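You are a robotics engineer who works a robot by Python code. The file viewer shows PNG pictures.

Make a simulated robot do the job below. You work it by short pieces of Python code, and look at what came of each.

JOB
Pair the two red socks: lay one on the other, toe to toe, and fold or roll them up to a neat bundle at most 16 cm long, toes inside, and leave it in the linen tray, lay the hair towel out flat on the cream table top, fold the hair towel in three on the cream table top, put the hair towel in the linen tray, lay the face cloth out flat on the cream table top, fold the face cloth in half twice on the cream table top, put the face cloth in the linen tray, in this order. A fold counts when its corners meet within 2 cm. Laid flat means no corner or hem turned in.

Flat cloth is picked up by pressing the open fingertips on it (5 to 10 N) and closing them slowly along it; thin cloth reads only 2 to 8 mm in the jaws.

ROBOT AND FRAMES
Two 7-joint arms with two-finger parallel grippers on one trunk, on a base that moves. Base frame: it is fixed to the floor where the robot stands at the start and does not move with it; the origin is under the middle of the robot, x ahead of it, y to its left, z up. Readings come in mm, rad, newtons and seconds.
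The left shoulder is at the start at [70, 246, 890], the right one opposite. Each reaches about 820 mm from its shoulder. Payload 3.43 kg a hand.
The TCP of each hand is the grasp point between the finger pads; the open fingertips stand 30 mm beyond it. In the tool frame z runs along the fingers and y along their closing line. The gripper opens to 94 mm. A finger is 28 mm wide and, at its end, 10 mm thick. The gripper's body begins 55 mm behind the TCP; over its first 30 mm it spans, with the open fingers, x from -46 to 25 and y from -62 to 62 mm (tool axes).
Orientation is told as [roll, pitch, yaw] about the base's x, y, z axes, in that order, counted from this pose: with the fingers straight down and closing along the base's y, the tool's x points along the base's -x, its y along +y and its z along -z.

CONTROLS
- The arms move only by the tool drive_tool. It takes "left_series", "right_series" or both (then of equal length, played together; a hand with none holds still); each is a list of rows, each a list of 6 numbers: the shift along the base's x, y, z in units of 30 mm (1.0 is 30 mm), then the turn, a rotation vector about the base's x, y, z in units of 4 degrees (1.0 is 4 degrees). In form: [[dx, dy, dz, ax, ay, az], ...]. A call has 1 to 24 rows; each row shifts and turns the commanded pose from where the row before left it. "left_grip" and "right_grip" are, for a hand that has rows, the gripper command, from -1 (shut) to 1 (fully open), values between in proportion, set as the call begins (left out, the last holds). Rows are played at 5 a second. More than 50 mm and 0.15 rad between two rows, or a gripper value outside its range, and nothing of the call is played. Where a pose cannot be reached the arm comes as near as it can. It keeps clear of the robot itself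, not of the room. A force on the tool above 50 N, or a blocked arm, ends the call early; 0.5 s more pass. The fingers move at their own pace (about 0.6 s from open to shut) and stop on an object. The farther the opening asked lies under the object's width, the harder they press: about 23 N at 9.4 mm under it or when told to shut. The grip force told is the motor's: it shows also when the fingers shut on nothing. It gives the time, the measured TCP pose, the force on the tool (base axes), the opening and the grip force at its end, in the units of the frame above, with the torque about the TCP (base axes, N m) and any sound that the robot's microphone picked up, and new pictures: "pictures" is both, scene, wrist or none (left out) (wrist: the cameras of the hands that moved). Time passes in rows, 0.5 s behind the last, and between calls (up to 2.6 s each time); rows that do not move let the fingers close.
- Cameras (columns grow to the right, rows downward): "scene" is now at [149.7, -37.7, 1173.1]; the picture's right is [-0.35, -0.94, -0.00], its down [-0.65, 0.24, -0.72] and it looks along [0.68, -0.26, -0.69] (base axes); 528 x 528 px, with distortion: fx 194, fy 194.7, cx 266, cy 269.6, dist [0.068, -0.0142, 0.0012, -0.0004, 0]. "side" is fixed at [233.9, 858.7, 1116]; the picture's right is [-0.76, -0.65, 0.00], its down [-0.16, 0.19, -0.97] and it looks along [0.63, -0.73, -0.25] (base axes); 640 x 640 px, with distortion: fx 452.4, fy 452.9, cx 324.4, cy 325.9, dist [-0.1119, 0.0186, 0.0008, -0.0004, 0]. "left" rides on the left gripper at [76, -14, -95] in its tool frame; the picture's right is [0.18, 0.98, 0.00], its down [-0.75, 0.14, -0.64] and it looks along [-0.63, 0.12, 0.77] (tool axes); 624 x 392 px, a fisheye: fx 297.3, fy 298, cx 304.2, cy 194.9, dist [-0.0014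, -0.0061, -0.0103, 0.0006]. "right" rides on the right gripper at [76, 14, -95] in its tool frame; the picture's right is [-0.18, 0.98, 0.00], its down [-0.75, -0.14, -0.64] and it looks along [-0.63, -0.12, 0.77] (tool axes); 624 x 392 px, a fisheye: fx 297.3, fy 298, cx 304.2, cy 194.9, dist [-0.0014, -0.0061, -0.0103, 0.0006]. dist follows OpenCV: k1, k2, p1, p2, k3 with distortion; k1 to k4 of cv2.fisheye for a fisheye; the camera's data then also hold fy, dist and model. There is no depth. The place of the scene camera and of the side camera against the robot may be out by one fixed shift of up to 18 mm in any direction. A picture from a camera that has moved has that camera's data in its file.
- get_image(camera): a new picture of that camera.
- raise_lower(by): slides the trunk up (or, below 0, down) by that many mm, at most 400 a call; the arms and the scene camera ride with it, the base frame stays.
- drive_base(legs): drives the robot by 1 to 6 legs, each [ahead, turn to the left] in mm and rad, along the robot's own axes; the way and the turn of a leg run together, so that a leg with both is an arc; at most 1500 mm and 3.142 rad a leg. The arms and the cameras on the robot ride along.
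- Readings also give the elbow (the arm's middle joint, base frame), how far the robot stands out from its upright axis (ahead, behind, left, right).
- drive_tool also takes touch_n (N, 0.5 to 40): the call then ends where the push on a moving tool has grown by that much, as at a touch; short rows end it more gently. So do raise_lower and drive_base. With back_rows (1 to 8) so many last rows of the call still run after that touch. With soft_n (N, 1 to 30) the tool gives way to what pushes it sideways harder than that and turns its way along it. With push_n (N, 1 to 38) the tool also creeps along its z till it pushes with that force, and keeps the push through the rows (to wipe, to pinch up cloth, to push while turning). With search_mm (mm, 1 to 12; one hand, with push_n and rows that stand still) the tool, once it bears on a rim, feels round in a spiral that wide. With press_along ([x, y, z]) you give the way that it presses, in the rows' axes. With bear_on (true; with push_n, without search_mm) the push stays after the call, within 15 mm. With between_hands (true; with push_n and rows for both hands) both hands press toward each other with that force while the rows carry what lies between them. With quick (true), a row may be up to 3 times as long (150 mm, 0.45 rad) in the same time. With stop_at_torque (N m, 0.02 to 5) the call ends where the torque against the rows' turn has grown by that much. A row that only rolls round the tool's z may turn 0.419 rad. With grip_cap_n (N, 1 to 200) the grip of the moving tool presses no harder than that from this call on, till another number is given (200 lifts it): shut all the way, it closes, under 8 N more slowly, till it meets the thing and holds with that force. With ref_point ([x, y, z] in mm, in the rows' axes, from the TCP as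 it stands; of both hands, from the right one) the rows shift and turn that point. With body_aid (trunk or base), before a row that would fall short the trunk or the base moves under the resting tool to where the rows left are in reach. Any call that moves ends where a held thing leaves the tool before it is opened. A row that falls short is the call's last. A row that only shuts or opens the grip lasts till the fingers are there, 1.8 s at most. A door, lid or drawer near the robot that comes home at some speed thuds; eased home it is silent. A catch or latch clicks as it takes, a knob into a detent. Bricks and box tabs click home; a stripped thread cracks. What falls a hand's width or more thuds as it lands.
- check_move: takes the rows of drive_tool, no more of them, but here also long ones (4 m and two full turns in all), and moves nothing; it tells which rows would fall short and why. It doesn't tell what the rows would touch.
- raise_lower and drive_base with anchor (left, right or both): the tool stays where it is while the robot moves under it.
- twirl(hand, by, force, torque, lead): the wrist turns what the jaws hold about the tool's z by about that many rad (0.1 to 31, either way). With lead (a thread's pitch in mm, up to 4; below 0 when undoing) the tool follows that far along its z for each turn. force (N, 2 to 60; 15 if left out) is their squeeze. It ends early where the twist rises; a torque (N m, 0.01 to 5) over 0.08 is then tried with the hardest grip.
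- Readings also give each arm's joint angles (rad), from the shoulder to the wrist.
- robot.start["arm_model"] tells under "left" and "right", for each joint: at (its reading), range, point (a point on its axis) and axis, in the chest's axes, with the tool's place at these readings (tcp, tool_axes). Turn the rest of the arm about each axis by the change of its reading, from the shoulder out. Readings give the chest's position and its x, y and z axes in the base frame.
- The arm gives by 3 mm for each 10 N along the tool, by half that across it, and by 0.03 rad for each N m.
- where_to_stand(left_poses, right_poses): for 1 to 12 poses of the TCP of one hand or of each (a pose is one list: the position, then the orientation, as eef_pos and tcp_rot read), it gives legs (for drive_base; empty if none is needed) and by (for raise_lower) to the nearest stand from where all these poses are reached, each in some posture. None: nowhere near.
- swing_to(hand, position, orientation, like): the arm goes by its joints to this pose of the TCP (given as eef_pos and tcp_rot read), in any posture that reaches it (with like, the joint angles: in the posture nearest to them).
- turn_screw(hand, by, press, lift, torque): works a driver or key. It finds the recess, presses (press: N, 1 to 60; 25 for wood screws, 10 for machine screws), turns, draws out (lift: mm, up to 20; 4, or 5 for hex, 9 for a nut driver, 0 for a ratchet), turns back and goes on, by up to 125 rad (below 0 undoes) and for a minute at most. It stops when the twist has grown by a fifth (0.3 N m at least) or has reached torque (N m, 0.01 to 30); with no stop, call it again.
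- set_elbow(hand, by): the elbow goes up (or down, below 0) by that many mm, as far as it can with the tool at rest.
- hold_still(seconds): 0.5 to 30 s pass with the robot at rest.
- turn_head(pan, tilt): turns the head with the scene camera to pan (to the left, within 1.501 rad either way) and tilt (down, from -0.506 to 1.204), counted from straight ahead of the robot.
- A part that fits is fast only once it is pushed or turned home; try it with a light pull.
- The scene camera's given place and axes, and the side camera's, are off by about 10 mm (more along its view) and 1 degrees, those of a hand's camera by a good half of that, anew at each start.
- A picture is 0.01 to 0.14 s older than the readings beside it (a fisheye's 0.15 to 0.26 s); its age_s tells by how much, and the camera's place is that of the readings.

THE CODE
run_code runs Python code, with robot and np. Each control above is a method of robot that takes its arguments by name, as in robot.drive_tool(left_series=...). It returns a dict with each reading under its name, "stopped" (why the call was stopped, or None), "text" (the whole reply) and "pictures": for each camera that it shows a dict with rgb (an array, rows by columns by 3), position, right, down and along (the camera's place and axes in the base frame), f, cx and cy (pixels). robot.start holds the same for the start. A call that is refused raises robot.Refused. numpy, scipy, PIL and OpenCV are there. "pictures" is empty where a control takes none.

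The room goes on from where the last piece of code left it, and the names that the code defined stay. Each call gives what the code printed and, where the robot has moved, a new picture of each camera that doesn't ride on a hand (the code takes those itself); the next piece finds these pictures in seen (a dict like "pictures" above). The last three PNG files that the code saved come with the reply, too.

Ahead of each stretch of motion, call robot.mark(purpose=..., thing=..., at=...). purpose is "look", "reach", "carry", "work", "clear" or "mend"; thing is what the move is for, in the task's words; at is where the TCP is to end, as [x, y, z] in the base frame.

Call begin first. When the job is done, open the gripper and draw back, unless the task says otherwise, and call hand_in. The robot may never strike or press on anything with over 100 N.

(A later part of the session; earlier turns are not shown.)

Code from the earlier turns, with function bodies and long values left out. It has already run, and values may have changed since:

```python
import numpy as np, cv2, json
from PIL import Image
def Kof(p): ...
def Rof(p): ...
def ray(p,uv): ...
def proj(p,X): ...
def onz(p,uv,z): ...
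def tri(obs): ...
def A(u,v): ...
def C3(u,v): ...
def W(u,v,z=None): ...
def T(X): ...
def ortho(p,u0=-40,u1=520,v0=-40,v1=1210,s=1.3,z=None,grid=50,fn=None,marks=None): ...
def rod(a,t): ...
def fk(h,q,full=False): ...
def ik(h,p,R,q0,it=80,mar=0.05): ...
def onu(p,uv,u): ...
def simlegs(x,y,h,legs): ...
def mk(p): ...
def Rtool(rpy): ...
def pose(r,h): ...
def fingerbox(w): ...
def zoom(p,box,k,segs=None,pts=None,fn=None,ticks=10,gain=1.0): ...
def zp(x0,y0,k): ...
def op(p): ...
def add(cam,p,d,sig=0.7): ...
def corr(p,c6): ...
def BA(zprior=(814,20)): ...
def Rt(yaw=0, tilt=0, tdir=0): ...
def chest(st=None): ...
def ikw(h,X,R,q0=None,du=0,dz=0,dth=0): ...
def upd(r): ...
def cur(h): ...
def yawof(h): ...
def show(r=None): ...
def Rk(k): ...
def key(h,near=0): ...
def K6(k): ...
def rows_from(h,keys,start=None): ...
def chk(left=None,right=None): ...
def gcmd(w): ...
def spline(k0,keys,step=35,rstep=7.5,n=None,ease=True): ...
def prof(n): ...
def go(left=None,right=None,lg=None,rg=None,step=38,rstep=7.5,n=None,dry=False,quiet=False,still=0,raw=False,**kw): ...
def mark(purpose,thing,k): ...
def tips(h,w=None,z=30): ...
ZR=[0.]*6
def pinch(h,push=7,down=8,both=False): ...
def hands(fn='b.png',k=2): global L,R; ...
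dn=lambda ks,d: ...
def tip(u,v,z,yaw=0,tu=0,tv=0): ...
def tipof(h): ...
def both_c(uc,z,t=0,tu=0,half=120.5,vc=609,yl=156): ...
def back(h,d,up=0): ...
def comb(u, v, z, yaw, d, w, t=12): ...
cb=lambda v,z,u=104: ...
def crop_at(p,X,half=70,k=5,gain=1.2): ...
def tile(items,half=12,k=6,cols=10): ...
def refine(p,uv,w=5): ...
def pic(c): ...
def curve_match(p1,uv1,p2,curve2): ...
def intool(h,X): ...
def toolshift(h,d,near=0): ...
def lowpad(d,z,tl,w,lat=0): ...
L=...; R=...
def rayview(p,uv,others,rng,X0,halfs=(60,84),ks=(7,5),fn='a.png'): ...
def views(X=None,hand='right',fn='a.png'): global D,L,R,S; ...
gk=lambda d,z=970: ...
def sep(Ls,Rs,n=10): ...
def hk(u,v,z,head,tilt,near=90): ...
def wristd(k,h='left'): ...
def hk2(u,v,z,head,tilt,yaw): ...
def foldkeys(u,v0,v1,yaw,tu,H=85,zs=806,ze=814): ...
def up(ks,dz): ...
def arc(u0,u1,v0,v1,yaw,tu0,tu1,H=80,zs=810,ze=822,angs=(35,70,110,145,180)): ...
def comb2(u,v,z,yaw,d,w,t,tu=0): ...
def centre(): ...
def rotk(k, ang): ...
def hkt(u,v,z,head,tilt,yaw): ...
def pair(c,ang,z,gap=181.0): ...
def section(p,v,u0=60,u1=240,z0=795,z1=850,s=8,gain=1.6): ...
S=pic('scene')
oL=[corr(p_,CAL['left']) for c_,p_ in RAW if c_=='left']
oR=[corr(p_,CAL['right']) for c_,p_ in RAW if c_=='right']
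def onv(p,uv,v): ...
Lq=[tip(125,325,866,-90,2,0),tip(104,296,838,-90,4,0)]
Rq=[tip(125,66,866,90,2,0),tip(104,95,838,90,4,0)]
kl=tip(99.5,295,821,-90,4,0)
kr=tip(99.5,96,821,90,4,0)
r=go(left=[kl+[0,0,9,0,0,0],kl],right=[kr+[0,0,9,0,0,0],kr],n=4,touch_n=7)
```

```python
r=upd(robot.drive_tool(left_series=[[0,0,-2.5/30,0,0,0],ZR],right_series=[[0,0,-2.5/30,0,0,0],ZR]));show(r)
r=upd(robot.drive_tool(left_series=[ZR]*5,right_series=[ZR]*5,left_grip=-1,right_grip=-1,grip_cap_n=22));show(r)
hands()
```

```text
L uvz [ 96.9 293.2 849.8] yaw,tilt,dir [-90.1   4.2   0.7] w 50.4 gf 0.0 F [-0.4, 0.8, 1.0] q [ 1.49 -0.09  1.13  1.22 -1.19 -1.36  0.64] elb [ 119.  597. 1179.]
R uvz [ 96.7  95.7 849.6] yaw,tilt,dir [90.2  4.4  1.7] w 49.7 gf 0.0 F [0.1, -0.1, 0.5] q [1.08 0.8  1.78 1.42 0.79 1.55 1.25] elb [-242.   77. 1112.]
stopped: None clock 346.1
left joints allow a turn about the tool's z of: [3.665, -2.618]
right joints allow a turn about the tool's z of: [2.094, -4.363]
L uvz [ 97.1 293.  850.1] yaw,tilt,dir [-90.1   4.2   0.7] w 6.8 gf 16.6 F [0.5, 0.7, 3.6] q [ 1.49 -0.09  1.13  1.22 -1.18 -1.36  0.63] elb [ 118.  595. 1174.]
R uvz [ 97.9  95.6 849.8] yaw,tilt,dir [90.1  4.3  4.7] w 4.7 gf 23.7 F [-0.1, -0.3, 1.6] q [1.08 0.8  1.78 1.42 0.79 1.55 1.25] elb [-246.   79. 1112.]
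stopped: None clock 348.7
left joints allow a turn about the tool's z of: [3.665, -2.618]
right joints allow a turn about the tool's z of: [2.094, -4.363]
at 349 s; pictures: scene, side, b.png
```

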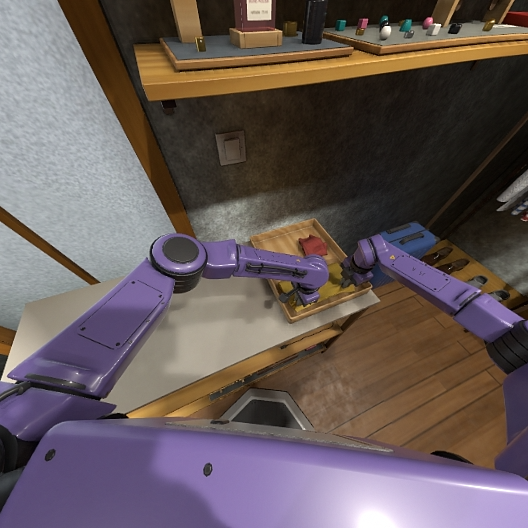

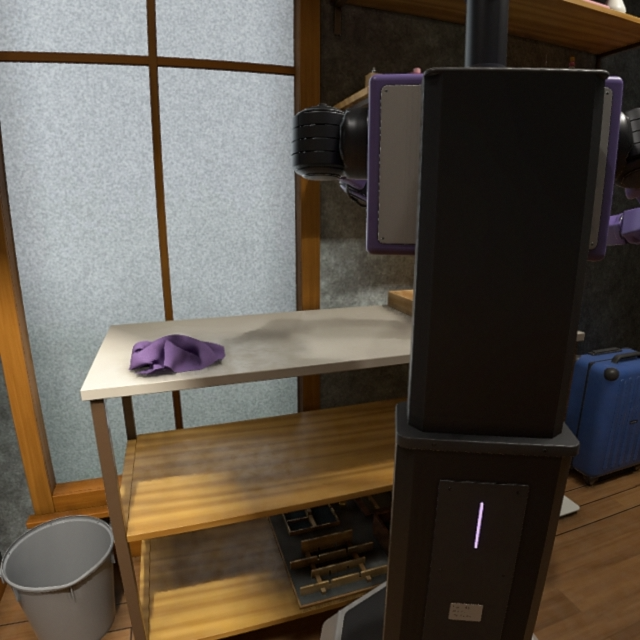

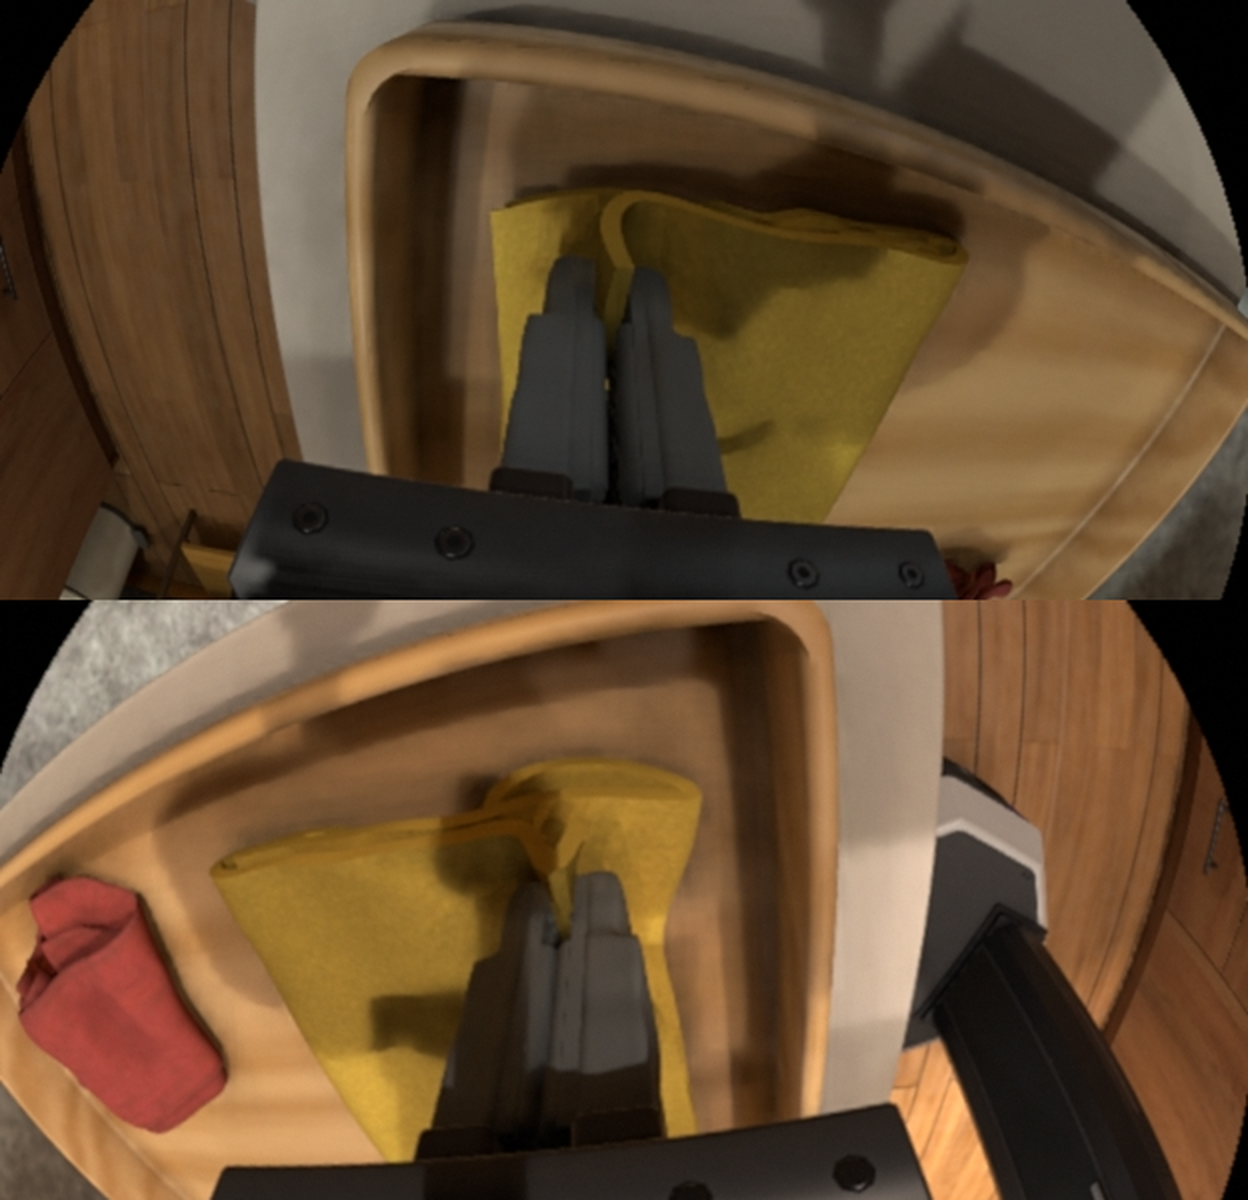

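```python
GAP=197.5
def pr2(c,ang,z,lean=0,gap=None):
    # two hands side by side; ang = direction they face (0 = +u), lean = fingers toward that direction
    g_=GAP if gap is None else gap;a_=np.radians(ang);f_=np.array([np.cos(a_),np.sin(a_)]);s_=np.array([-f_[1],f_[0]])*g_/2
    return np.r_[np.array(c)+s_,z,ang-90,lean*f_],np.r_[np.array(c)-s_,z,ang+90,lean*f_]
ps_=[pr2((108,194),0,885,4),pr2((150,194),0,965,4),pr2((140,198),0,1100,6),pr2((105,225),-3,1230,8),pr2((40,330),-15,1290,4),pr2((-40,461),-27.5,1285,-4)]
Lq=[p_[0] for p_ in ps_];Rq=[p_[1] for p_ in ps_]
go(left=Lq,right=Rq,dry=True,step=34)
print([wristd(k)[0].tolist() for k in Lq],[wristd(k,'right')[0].tolist() for k in Rq])
ps2=[pr2((-8,589),0,1185,-8),pr2((90,589),0,1100,-6),pr2((210,589),0,1000,0),pr2((330,589),0,920,10),pr2((412,589),0,880,20)]
chk(left=Lq+[rotk(p_[0],27.5) for p_ in ps2],right=Rq+[rotk(p_[1],27.5) for p_ in ps2])
```

```text
24 rows: every row is in reach
[[95.0, 293.0, 1075.0], [137.0, 293.0, 1155.0], [120.0, 297.0, 1289.0], [84.0, 325.0, 1418.0], [53.0, 429.0, 1480.0], [17.0, 542.0, 1475.0]] [[95.0, 95.0, 1075.0], [137.0, 95.0, 1155.0], [120.0, 99.0, 1289.0], [73.0, 128.0, 1418.0], [2.0, 238.0, 1480.0], [-74.0, 367.0, 1475.0]]
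every row is in reach
at 349 s; pictures: scene, side
```

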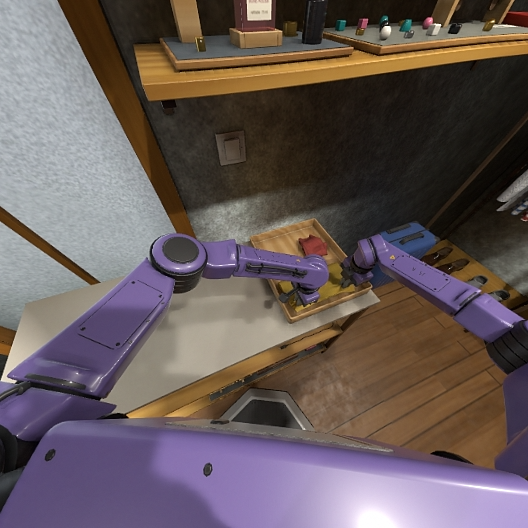

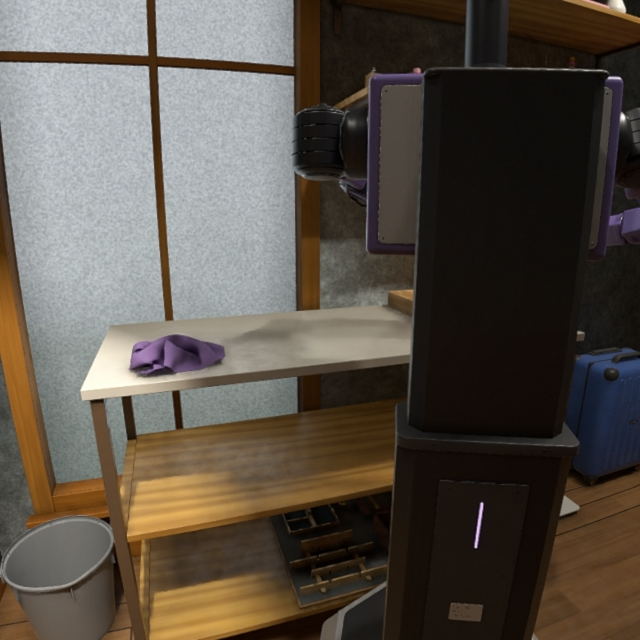

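```python
import inspect
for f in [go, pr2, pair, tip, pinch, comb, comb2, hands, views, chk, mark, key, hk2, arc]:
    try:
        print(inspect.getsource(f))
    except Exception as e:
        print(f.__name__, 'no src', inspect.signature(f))
print(Lq); print(Rq)
print(key('left'), key('right'))
```

```text
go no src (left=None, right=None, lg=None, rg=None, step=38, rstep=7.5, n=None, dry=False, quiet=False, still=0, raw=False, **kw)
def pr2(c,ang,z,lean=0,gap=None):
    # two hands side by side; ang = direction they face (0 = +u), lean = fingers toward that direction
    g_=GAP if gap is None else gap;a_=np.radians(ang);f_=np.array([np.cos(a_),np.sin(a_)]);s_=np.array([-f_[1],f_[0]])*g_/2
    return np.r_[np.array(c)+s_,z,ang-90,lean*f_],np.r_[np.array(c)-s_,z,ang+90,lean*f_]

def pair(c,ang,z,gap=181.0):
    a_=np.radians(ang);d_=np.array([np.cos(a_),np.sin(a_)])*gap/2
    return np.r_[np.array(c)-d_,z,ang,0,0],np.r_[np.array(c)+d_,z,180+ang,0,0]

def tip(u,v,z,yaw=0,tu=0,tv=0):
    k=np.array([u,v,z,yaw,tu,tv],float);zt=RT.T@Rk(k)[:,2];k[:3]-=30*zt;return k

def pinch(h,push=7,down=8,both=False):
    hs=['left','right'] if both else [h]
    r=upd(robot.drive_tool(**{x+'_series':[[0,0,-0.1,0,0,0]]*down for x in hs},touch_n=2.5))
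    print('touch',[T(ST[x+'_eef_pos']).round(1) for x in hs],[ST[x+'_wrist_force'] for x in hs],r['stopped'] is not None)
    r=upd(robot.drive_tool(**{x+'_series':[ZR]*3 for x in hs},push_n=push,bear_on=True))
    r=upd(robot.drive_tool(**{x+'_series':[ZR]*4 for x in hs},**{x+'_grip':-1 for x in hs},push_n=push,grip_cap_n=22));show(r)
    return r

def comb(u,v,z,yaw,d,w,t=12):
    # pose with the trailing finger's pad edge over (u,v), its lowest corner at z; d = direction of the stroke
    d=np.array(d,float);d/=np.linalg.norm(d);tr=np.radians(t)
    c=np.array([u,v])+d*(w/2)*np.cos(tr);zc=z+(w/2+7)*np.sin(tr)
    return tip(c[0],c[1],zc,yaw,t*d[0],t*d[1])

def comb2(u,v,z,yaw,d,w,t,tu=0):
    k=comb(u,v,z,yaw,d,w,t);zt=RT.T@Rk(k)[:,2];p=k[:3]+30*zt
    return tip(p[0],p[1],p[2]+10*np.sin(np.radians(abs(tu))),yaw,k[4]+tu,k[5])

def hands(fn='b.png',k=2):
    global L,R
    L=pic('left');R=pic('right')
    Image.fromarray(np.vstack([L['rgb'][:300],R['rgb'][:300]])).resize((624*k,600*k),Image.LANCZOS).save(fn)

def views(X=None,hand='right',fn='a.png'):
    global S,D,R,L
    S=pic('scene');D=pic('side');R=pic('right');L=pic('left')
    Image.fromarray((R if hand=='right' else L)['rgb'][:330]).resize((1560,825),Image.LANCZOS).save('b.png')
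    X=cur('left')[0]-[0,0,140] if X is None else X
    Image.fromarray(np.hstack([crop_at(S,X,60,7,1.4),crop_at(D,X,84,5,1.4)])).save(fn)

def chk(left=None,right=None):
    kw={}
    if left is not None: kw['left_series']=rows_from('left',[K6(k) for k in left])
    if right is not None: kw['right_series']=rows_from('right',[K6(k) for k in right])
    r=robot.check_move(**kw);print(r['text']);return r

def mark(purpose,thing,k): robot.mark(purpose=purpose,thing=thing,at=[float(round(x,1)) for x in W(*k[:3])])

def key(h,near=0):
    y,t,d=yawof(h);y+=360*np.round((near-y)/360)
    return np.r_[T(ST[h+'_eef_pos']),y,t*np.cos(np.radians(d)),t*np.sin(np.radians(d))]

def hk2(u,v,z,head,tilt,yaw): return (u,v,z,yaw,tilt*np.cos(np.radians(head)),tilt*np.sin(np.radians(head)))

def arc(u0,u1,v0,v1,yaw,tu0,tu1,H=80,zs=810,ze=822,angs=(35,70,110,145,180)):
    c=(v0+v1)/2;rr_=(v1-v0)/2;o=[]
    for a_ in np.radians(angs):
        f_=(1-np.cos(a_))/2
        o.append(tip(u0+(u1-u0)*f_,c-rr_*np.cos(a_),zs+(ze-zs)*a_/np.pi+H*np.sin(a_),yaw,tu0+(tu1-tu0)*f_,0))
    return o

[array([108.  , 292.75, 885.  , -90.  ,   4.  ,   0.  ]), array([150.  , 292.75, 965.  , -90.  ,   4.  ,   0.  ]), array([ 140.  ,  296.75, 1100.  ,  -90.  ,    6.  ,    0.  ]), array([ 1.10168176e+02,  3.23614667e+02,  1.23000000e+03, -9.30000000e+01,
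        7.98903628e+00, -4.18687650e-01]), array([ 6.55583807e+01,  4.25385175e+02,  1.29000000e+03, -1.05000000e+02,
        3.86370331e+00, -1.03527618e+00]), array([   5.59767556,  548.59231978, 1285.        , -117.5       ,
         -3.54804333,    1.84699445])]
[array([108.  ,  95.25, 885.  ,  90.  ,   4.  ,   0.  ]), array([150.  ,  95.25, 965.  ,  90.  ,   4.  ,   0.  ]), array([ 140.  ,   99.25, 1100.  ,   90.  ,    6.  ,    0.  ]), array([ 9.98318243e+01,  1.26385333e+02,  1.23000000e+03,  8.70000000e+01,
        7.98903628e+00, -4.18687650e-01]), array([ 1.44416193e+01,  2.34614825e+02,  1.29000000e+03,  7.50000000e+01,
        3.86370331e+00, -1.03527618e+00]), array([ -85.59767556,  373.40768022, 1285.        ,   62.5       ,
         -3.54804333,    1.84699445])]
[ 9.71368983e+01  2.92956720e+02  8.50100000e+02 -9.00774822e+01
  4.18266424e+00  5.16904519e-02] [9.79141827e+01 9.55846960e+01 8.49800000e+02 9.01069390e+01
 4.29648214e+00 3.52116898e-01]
at 349 s; pictures: none, as the robot has not moved
```

```python
views(X=W(200,195,830))
hands('c.png')
r=go(left=Lq,right=Rq,step=34,dry=True)
print(r['text'][:400])
```

```text
24 rows: every row is in reach
every row is in reach
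at 349 s; pictures: scene, side, b.png, a.png, c.png
```

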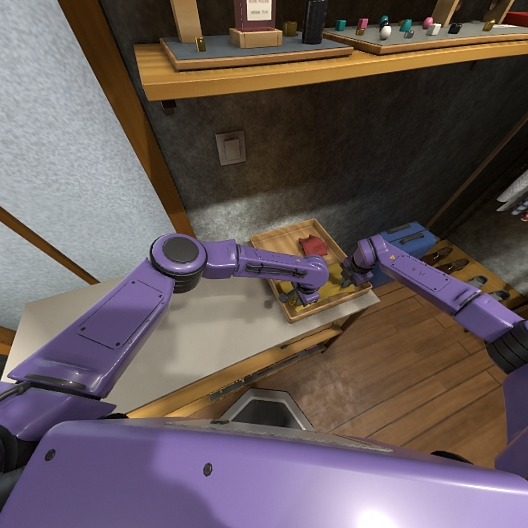

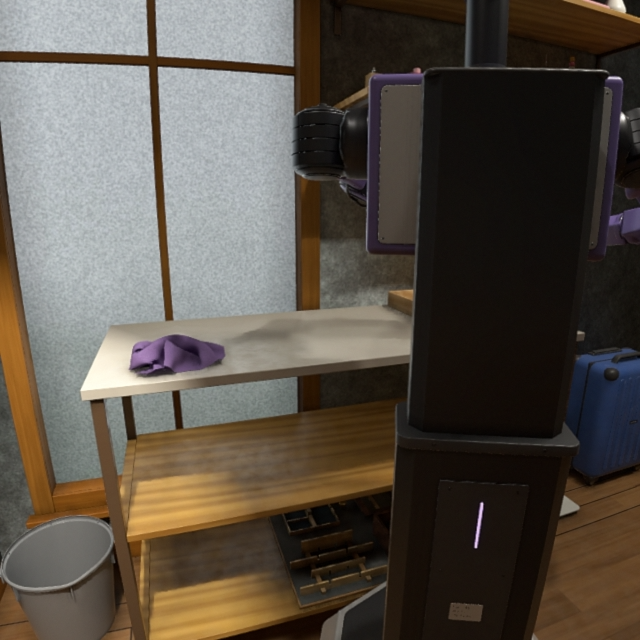

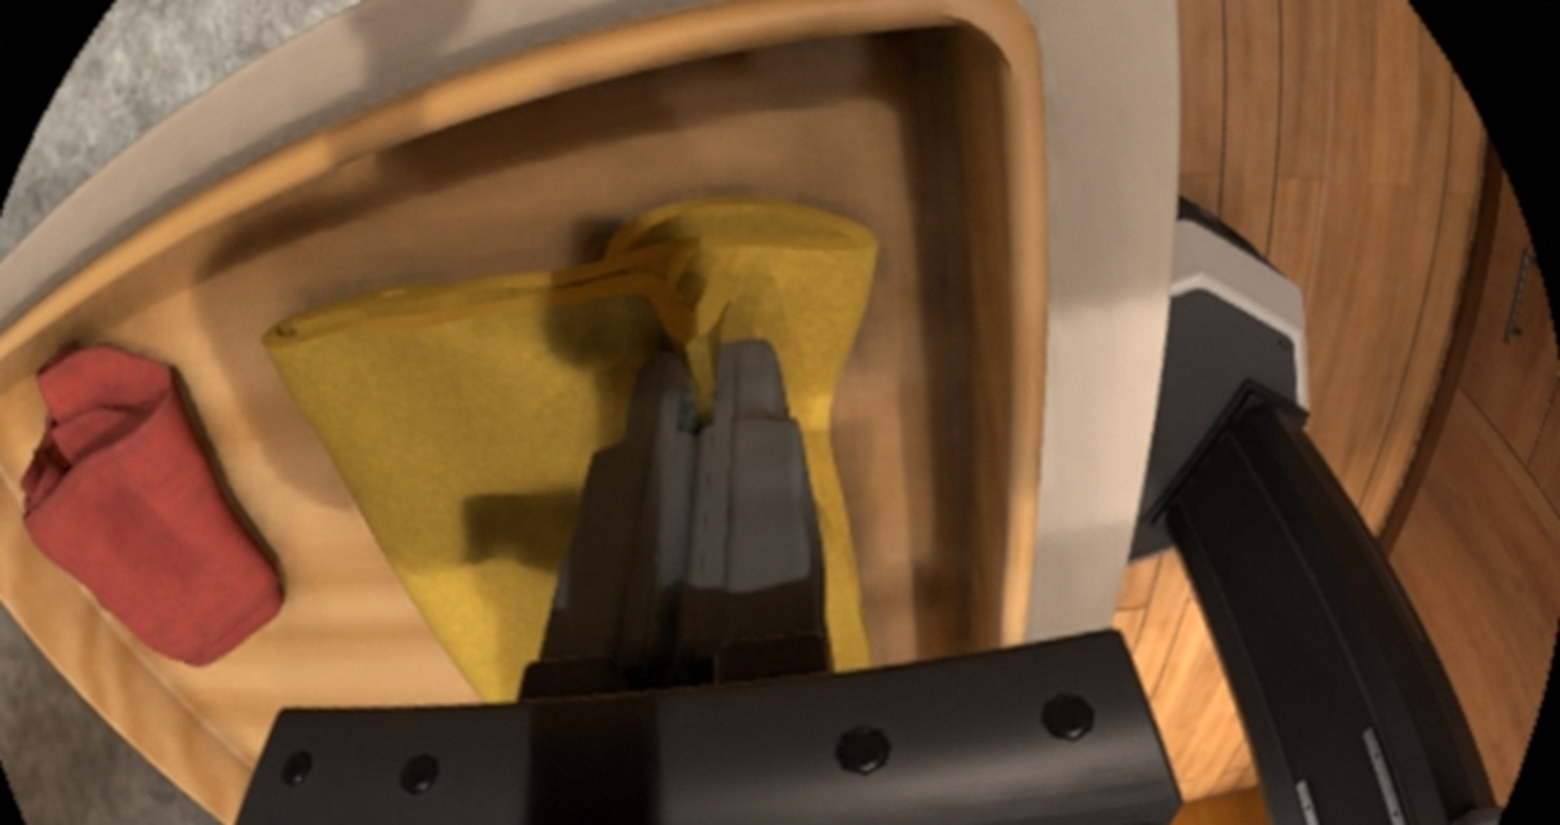

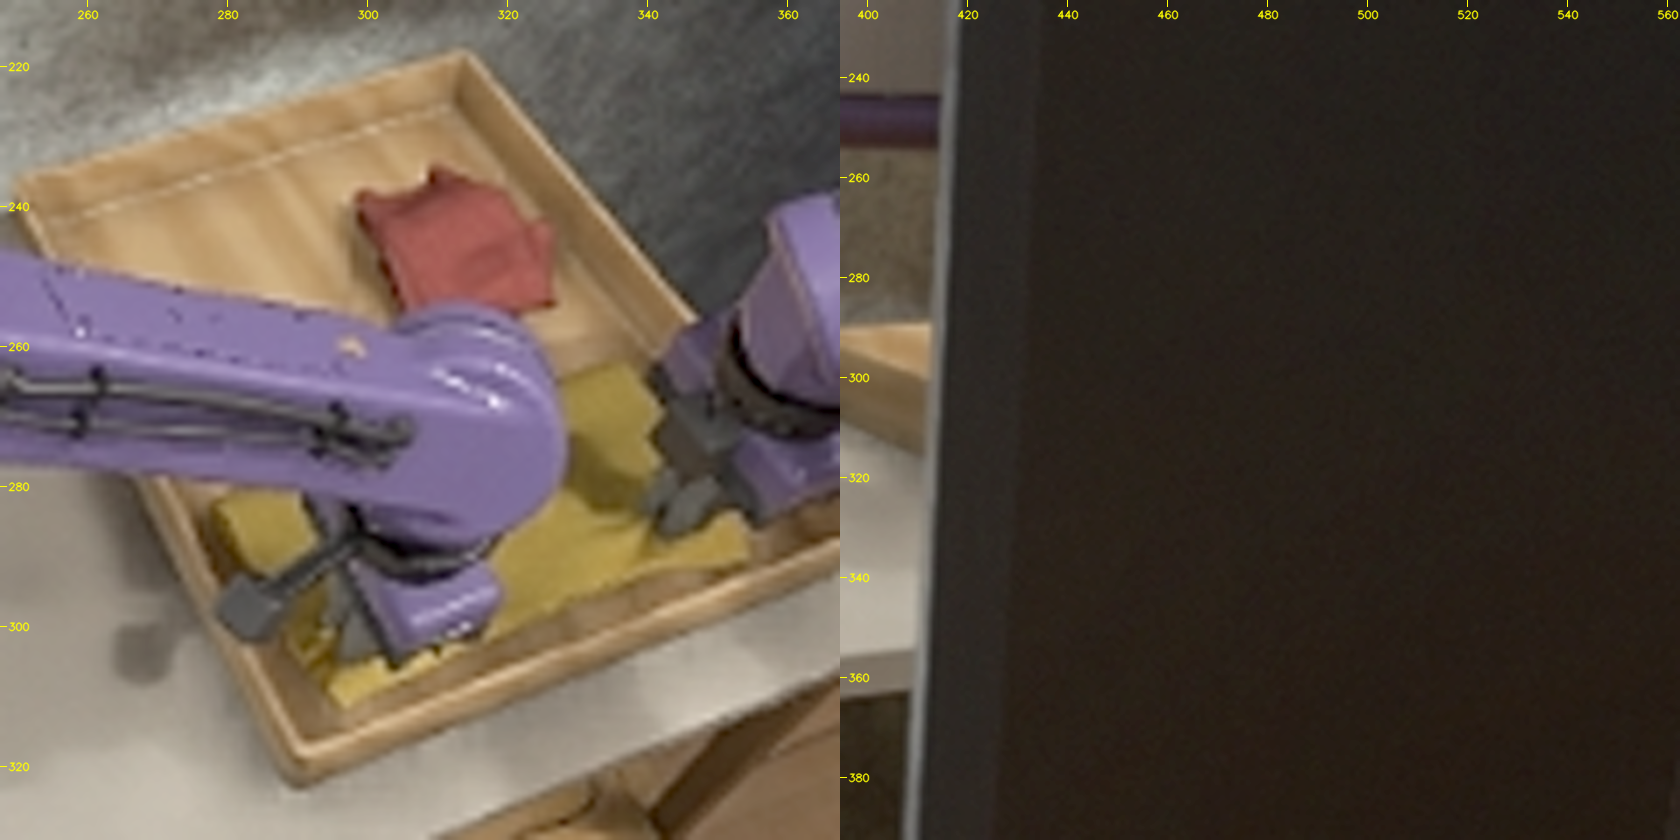

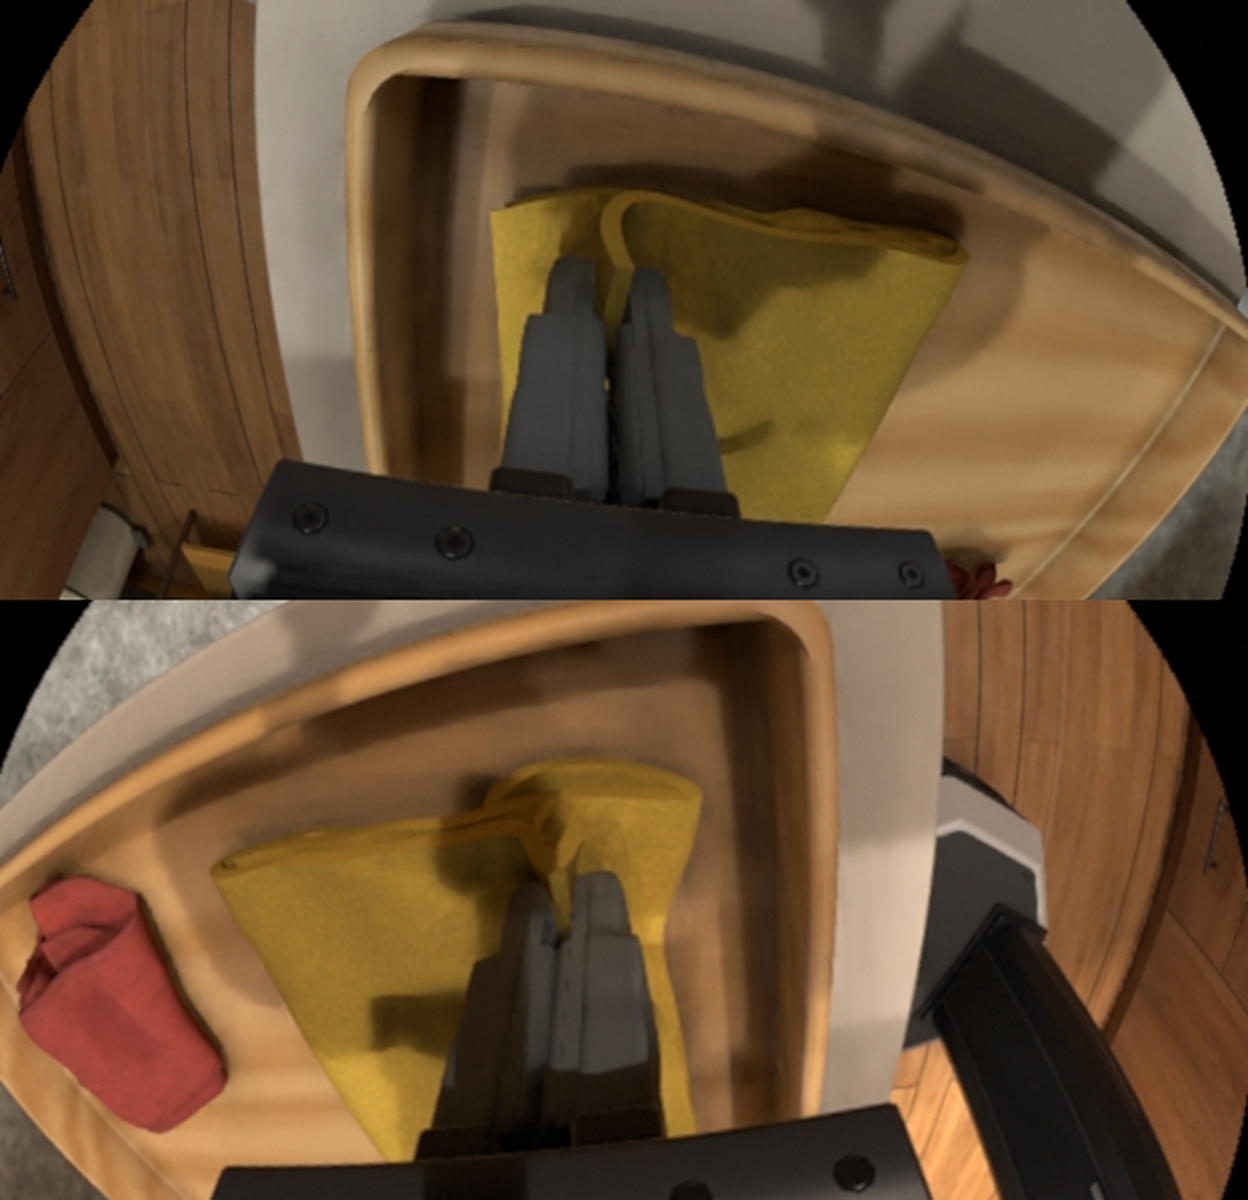

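```python
mark('mend','hair towel',Lq[-1])
r=go(left=Lq[:3],right=Rq[:3],step=34,grip_cap_n=200)
views(X=W(140,195,950))
hands('c.png')
```

```text
L uvz [ 139.   296.9 1099.9] yaw,tilt,dir [-90.2   5.7  -0.8] w 6.4 gf 16.3 F [-0.3, -0.2, -0.3] q [ 1.92  0.05  1.36  1.31 -0.72 -1.8   0.68] elb [ 130.  634. 1307.]
R uvz [ 139.6   98.5 1100.1] yaw,tilt,dir [89.7  5.6 -3.2] w 4.4 gf 23.5 F [0.5, 0.6, 0.1] q [1.58 0.74 1.77 1.39 0.82 2.07 1.04] elb [-208.   74. 1224.]
stopped: None clock 351.5
left joints allow a turn about the tool's z of: [4.189, -2.793]
right joints allow a turn about the tool's z of: [2.618, -4.189]
at 352 s; pictures: scene, side, b.png, a.png, c.png
```

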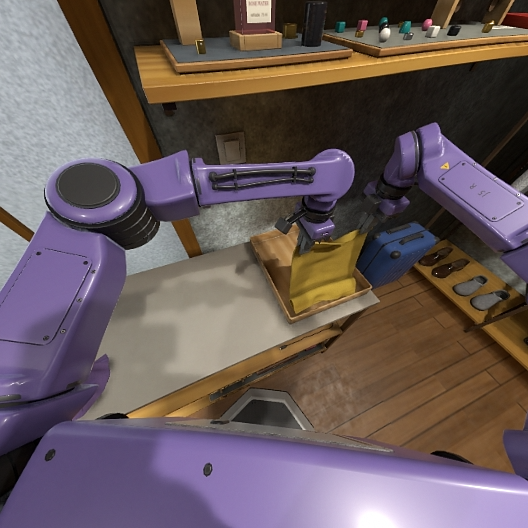

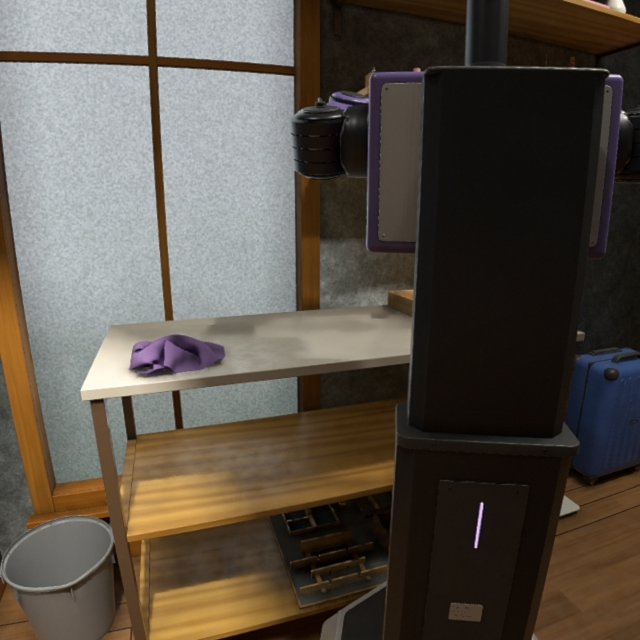

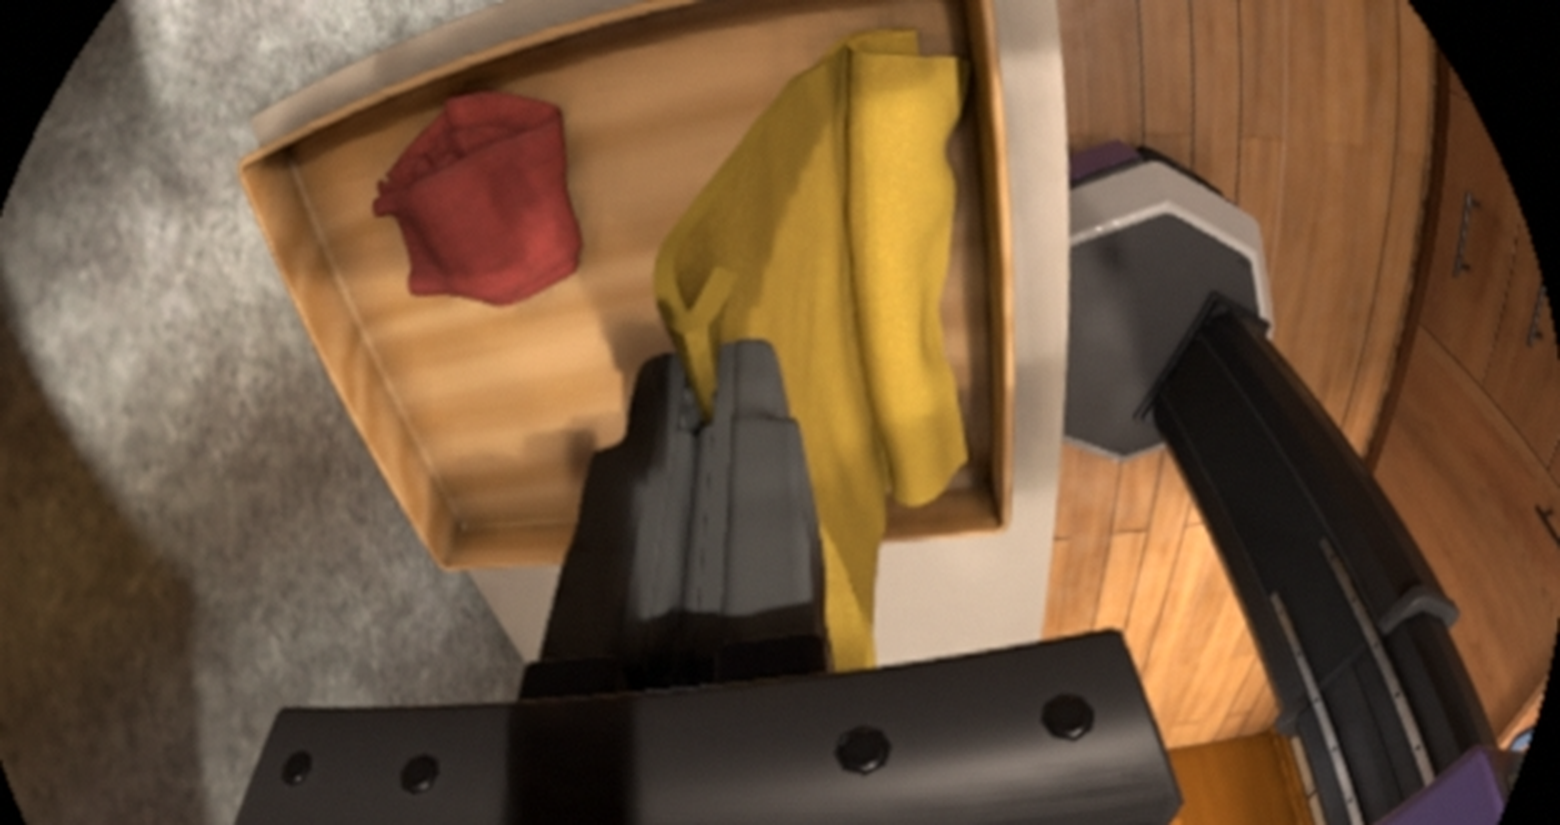

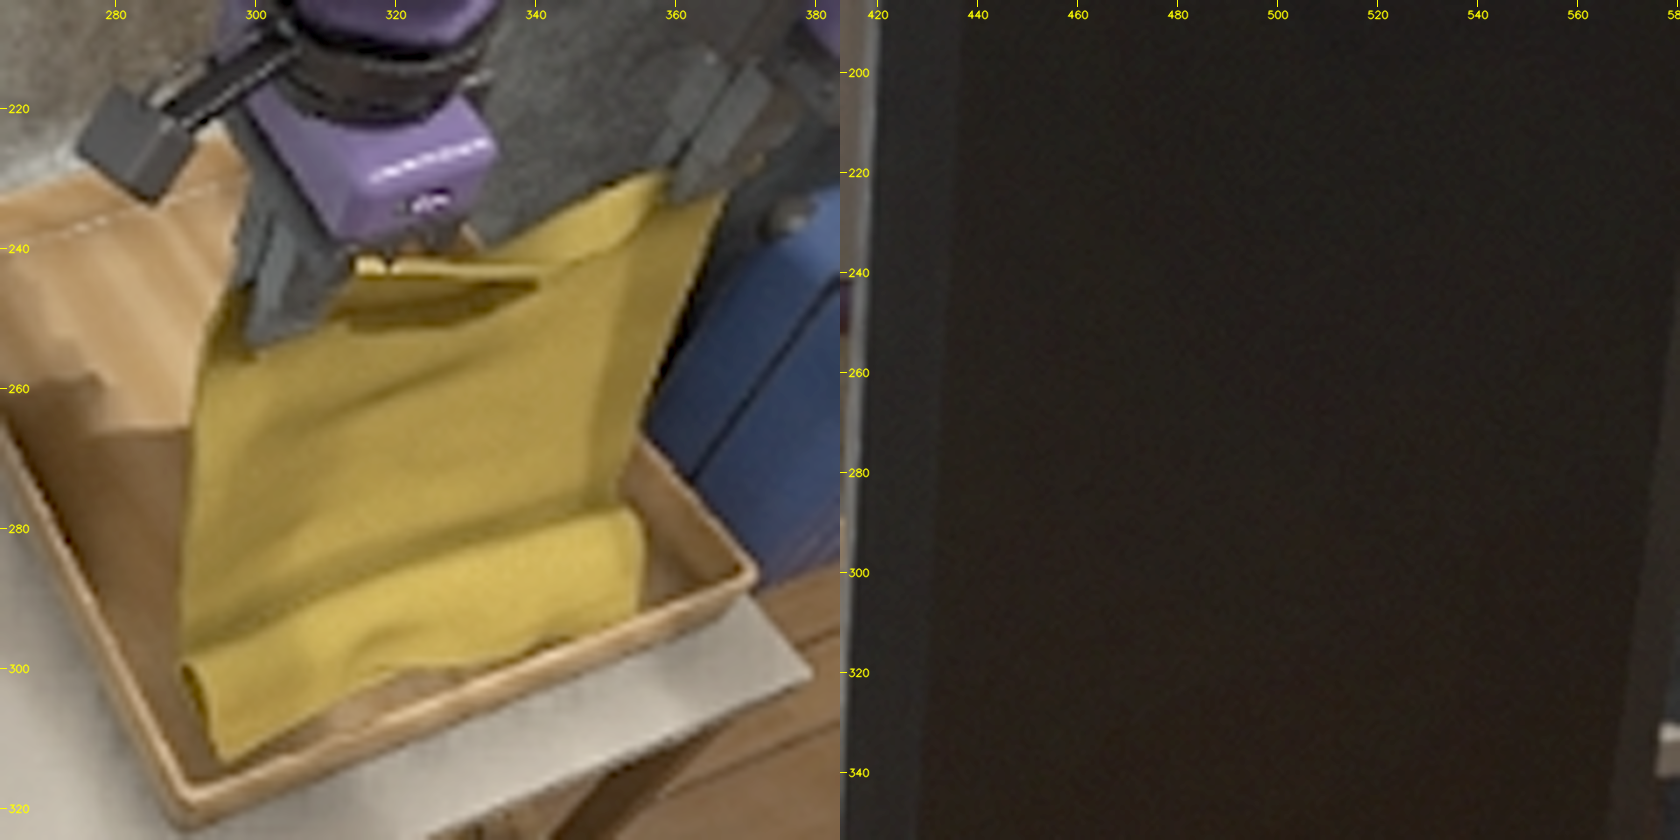

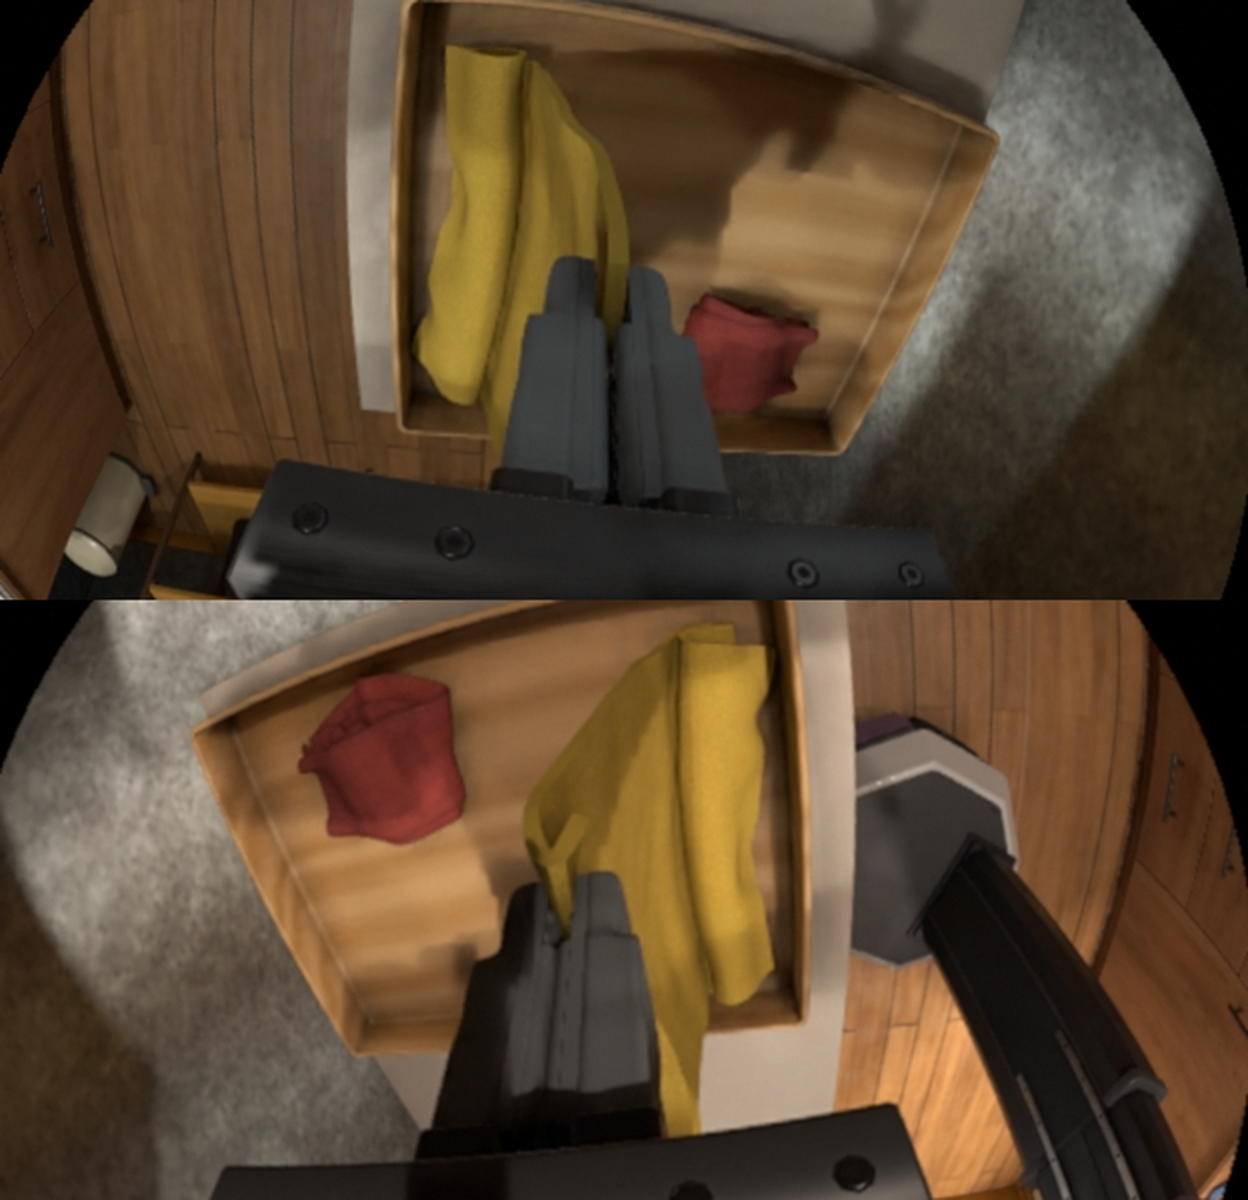

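```python
r=go(left=Lq[3:],right=Rq[3:],step=34)
views(X=W(-40,461,1050))
hands('c.png')
```

```text
L uvz [   6.8  548.6 1284.7] yaw,tilt,dir [-117.4    3.8  156.1] w 3.2 gf 23.0 F [-0.7, 0.6, -1.2] q [ 2.4   0.74  1.62  2.08  0.12 -2.21  0.67] elb [ 111.  856. 1388.]
R uvz [ -87.4  373.7 1284.6] yaw,tilt,dir [ 62.9   3.6 148.3] w 4.3 gf 23.0 F [-0.1, 0.2, 0.0] q [2.04 0.67 1.98 2.08 1.36 2.5  2.24] elb [-217.   96. 1336.]
stopped: None clock 355.8
left joints allow a turn about the tool's z of: [4.363, -2.793]
right joints allow a turn about the tool's z of: [0.873, -5.236]
at 359 s; pictures: scene, side, b.png, a.png, c.png
```

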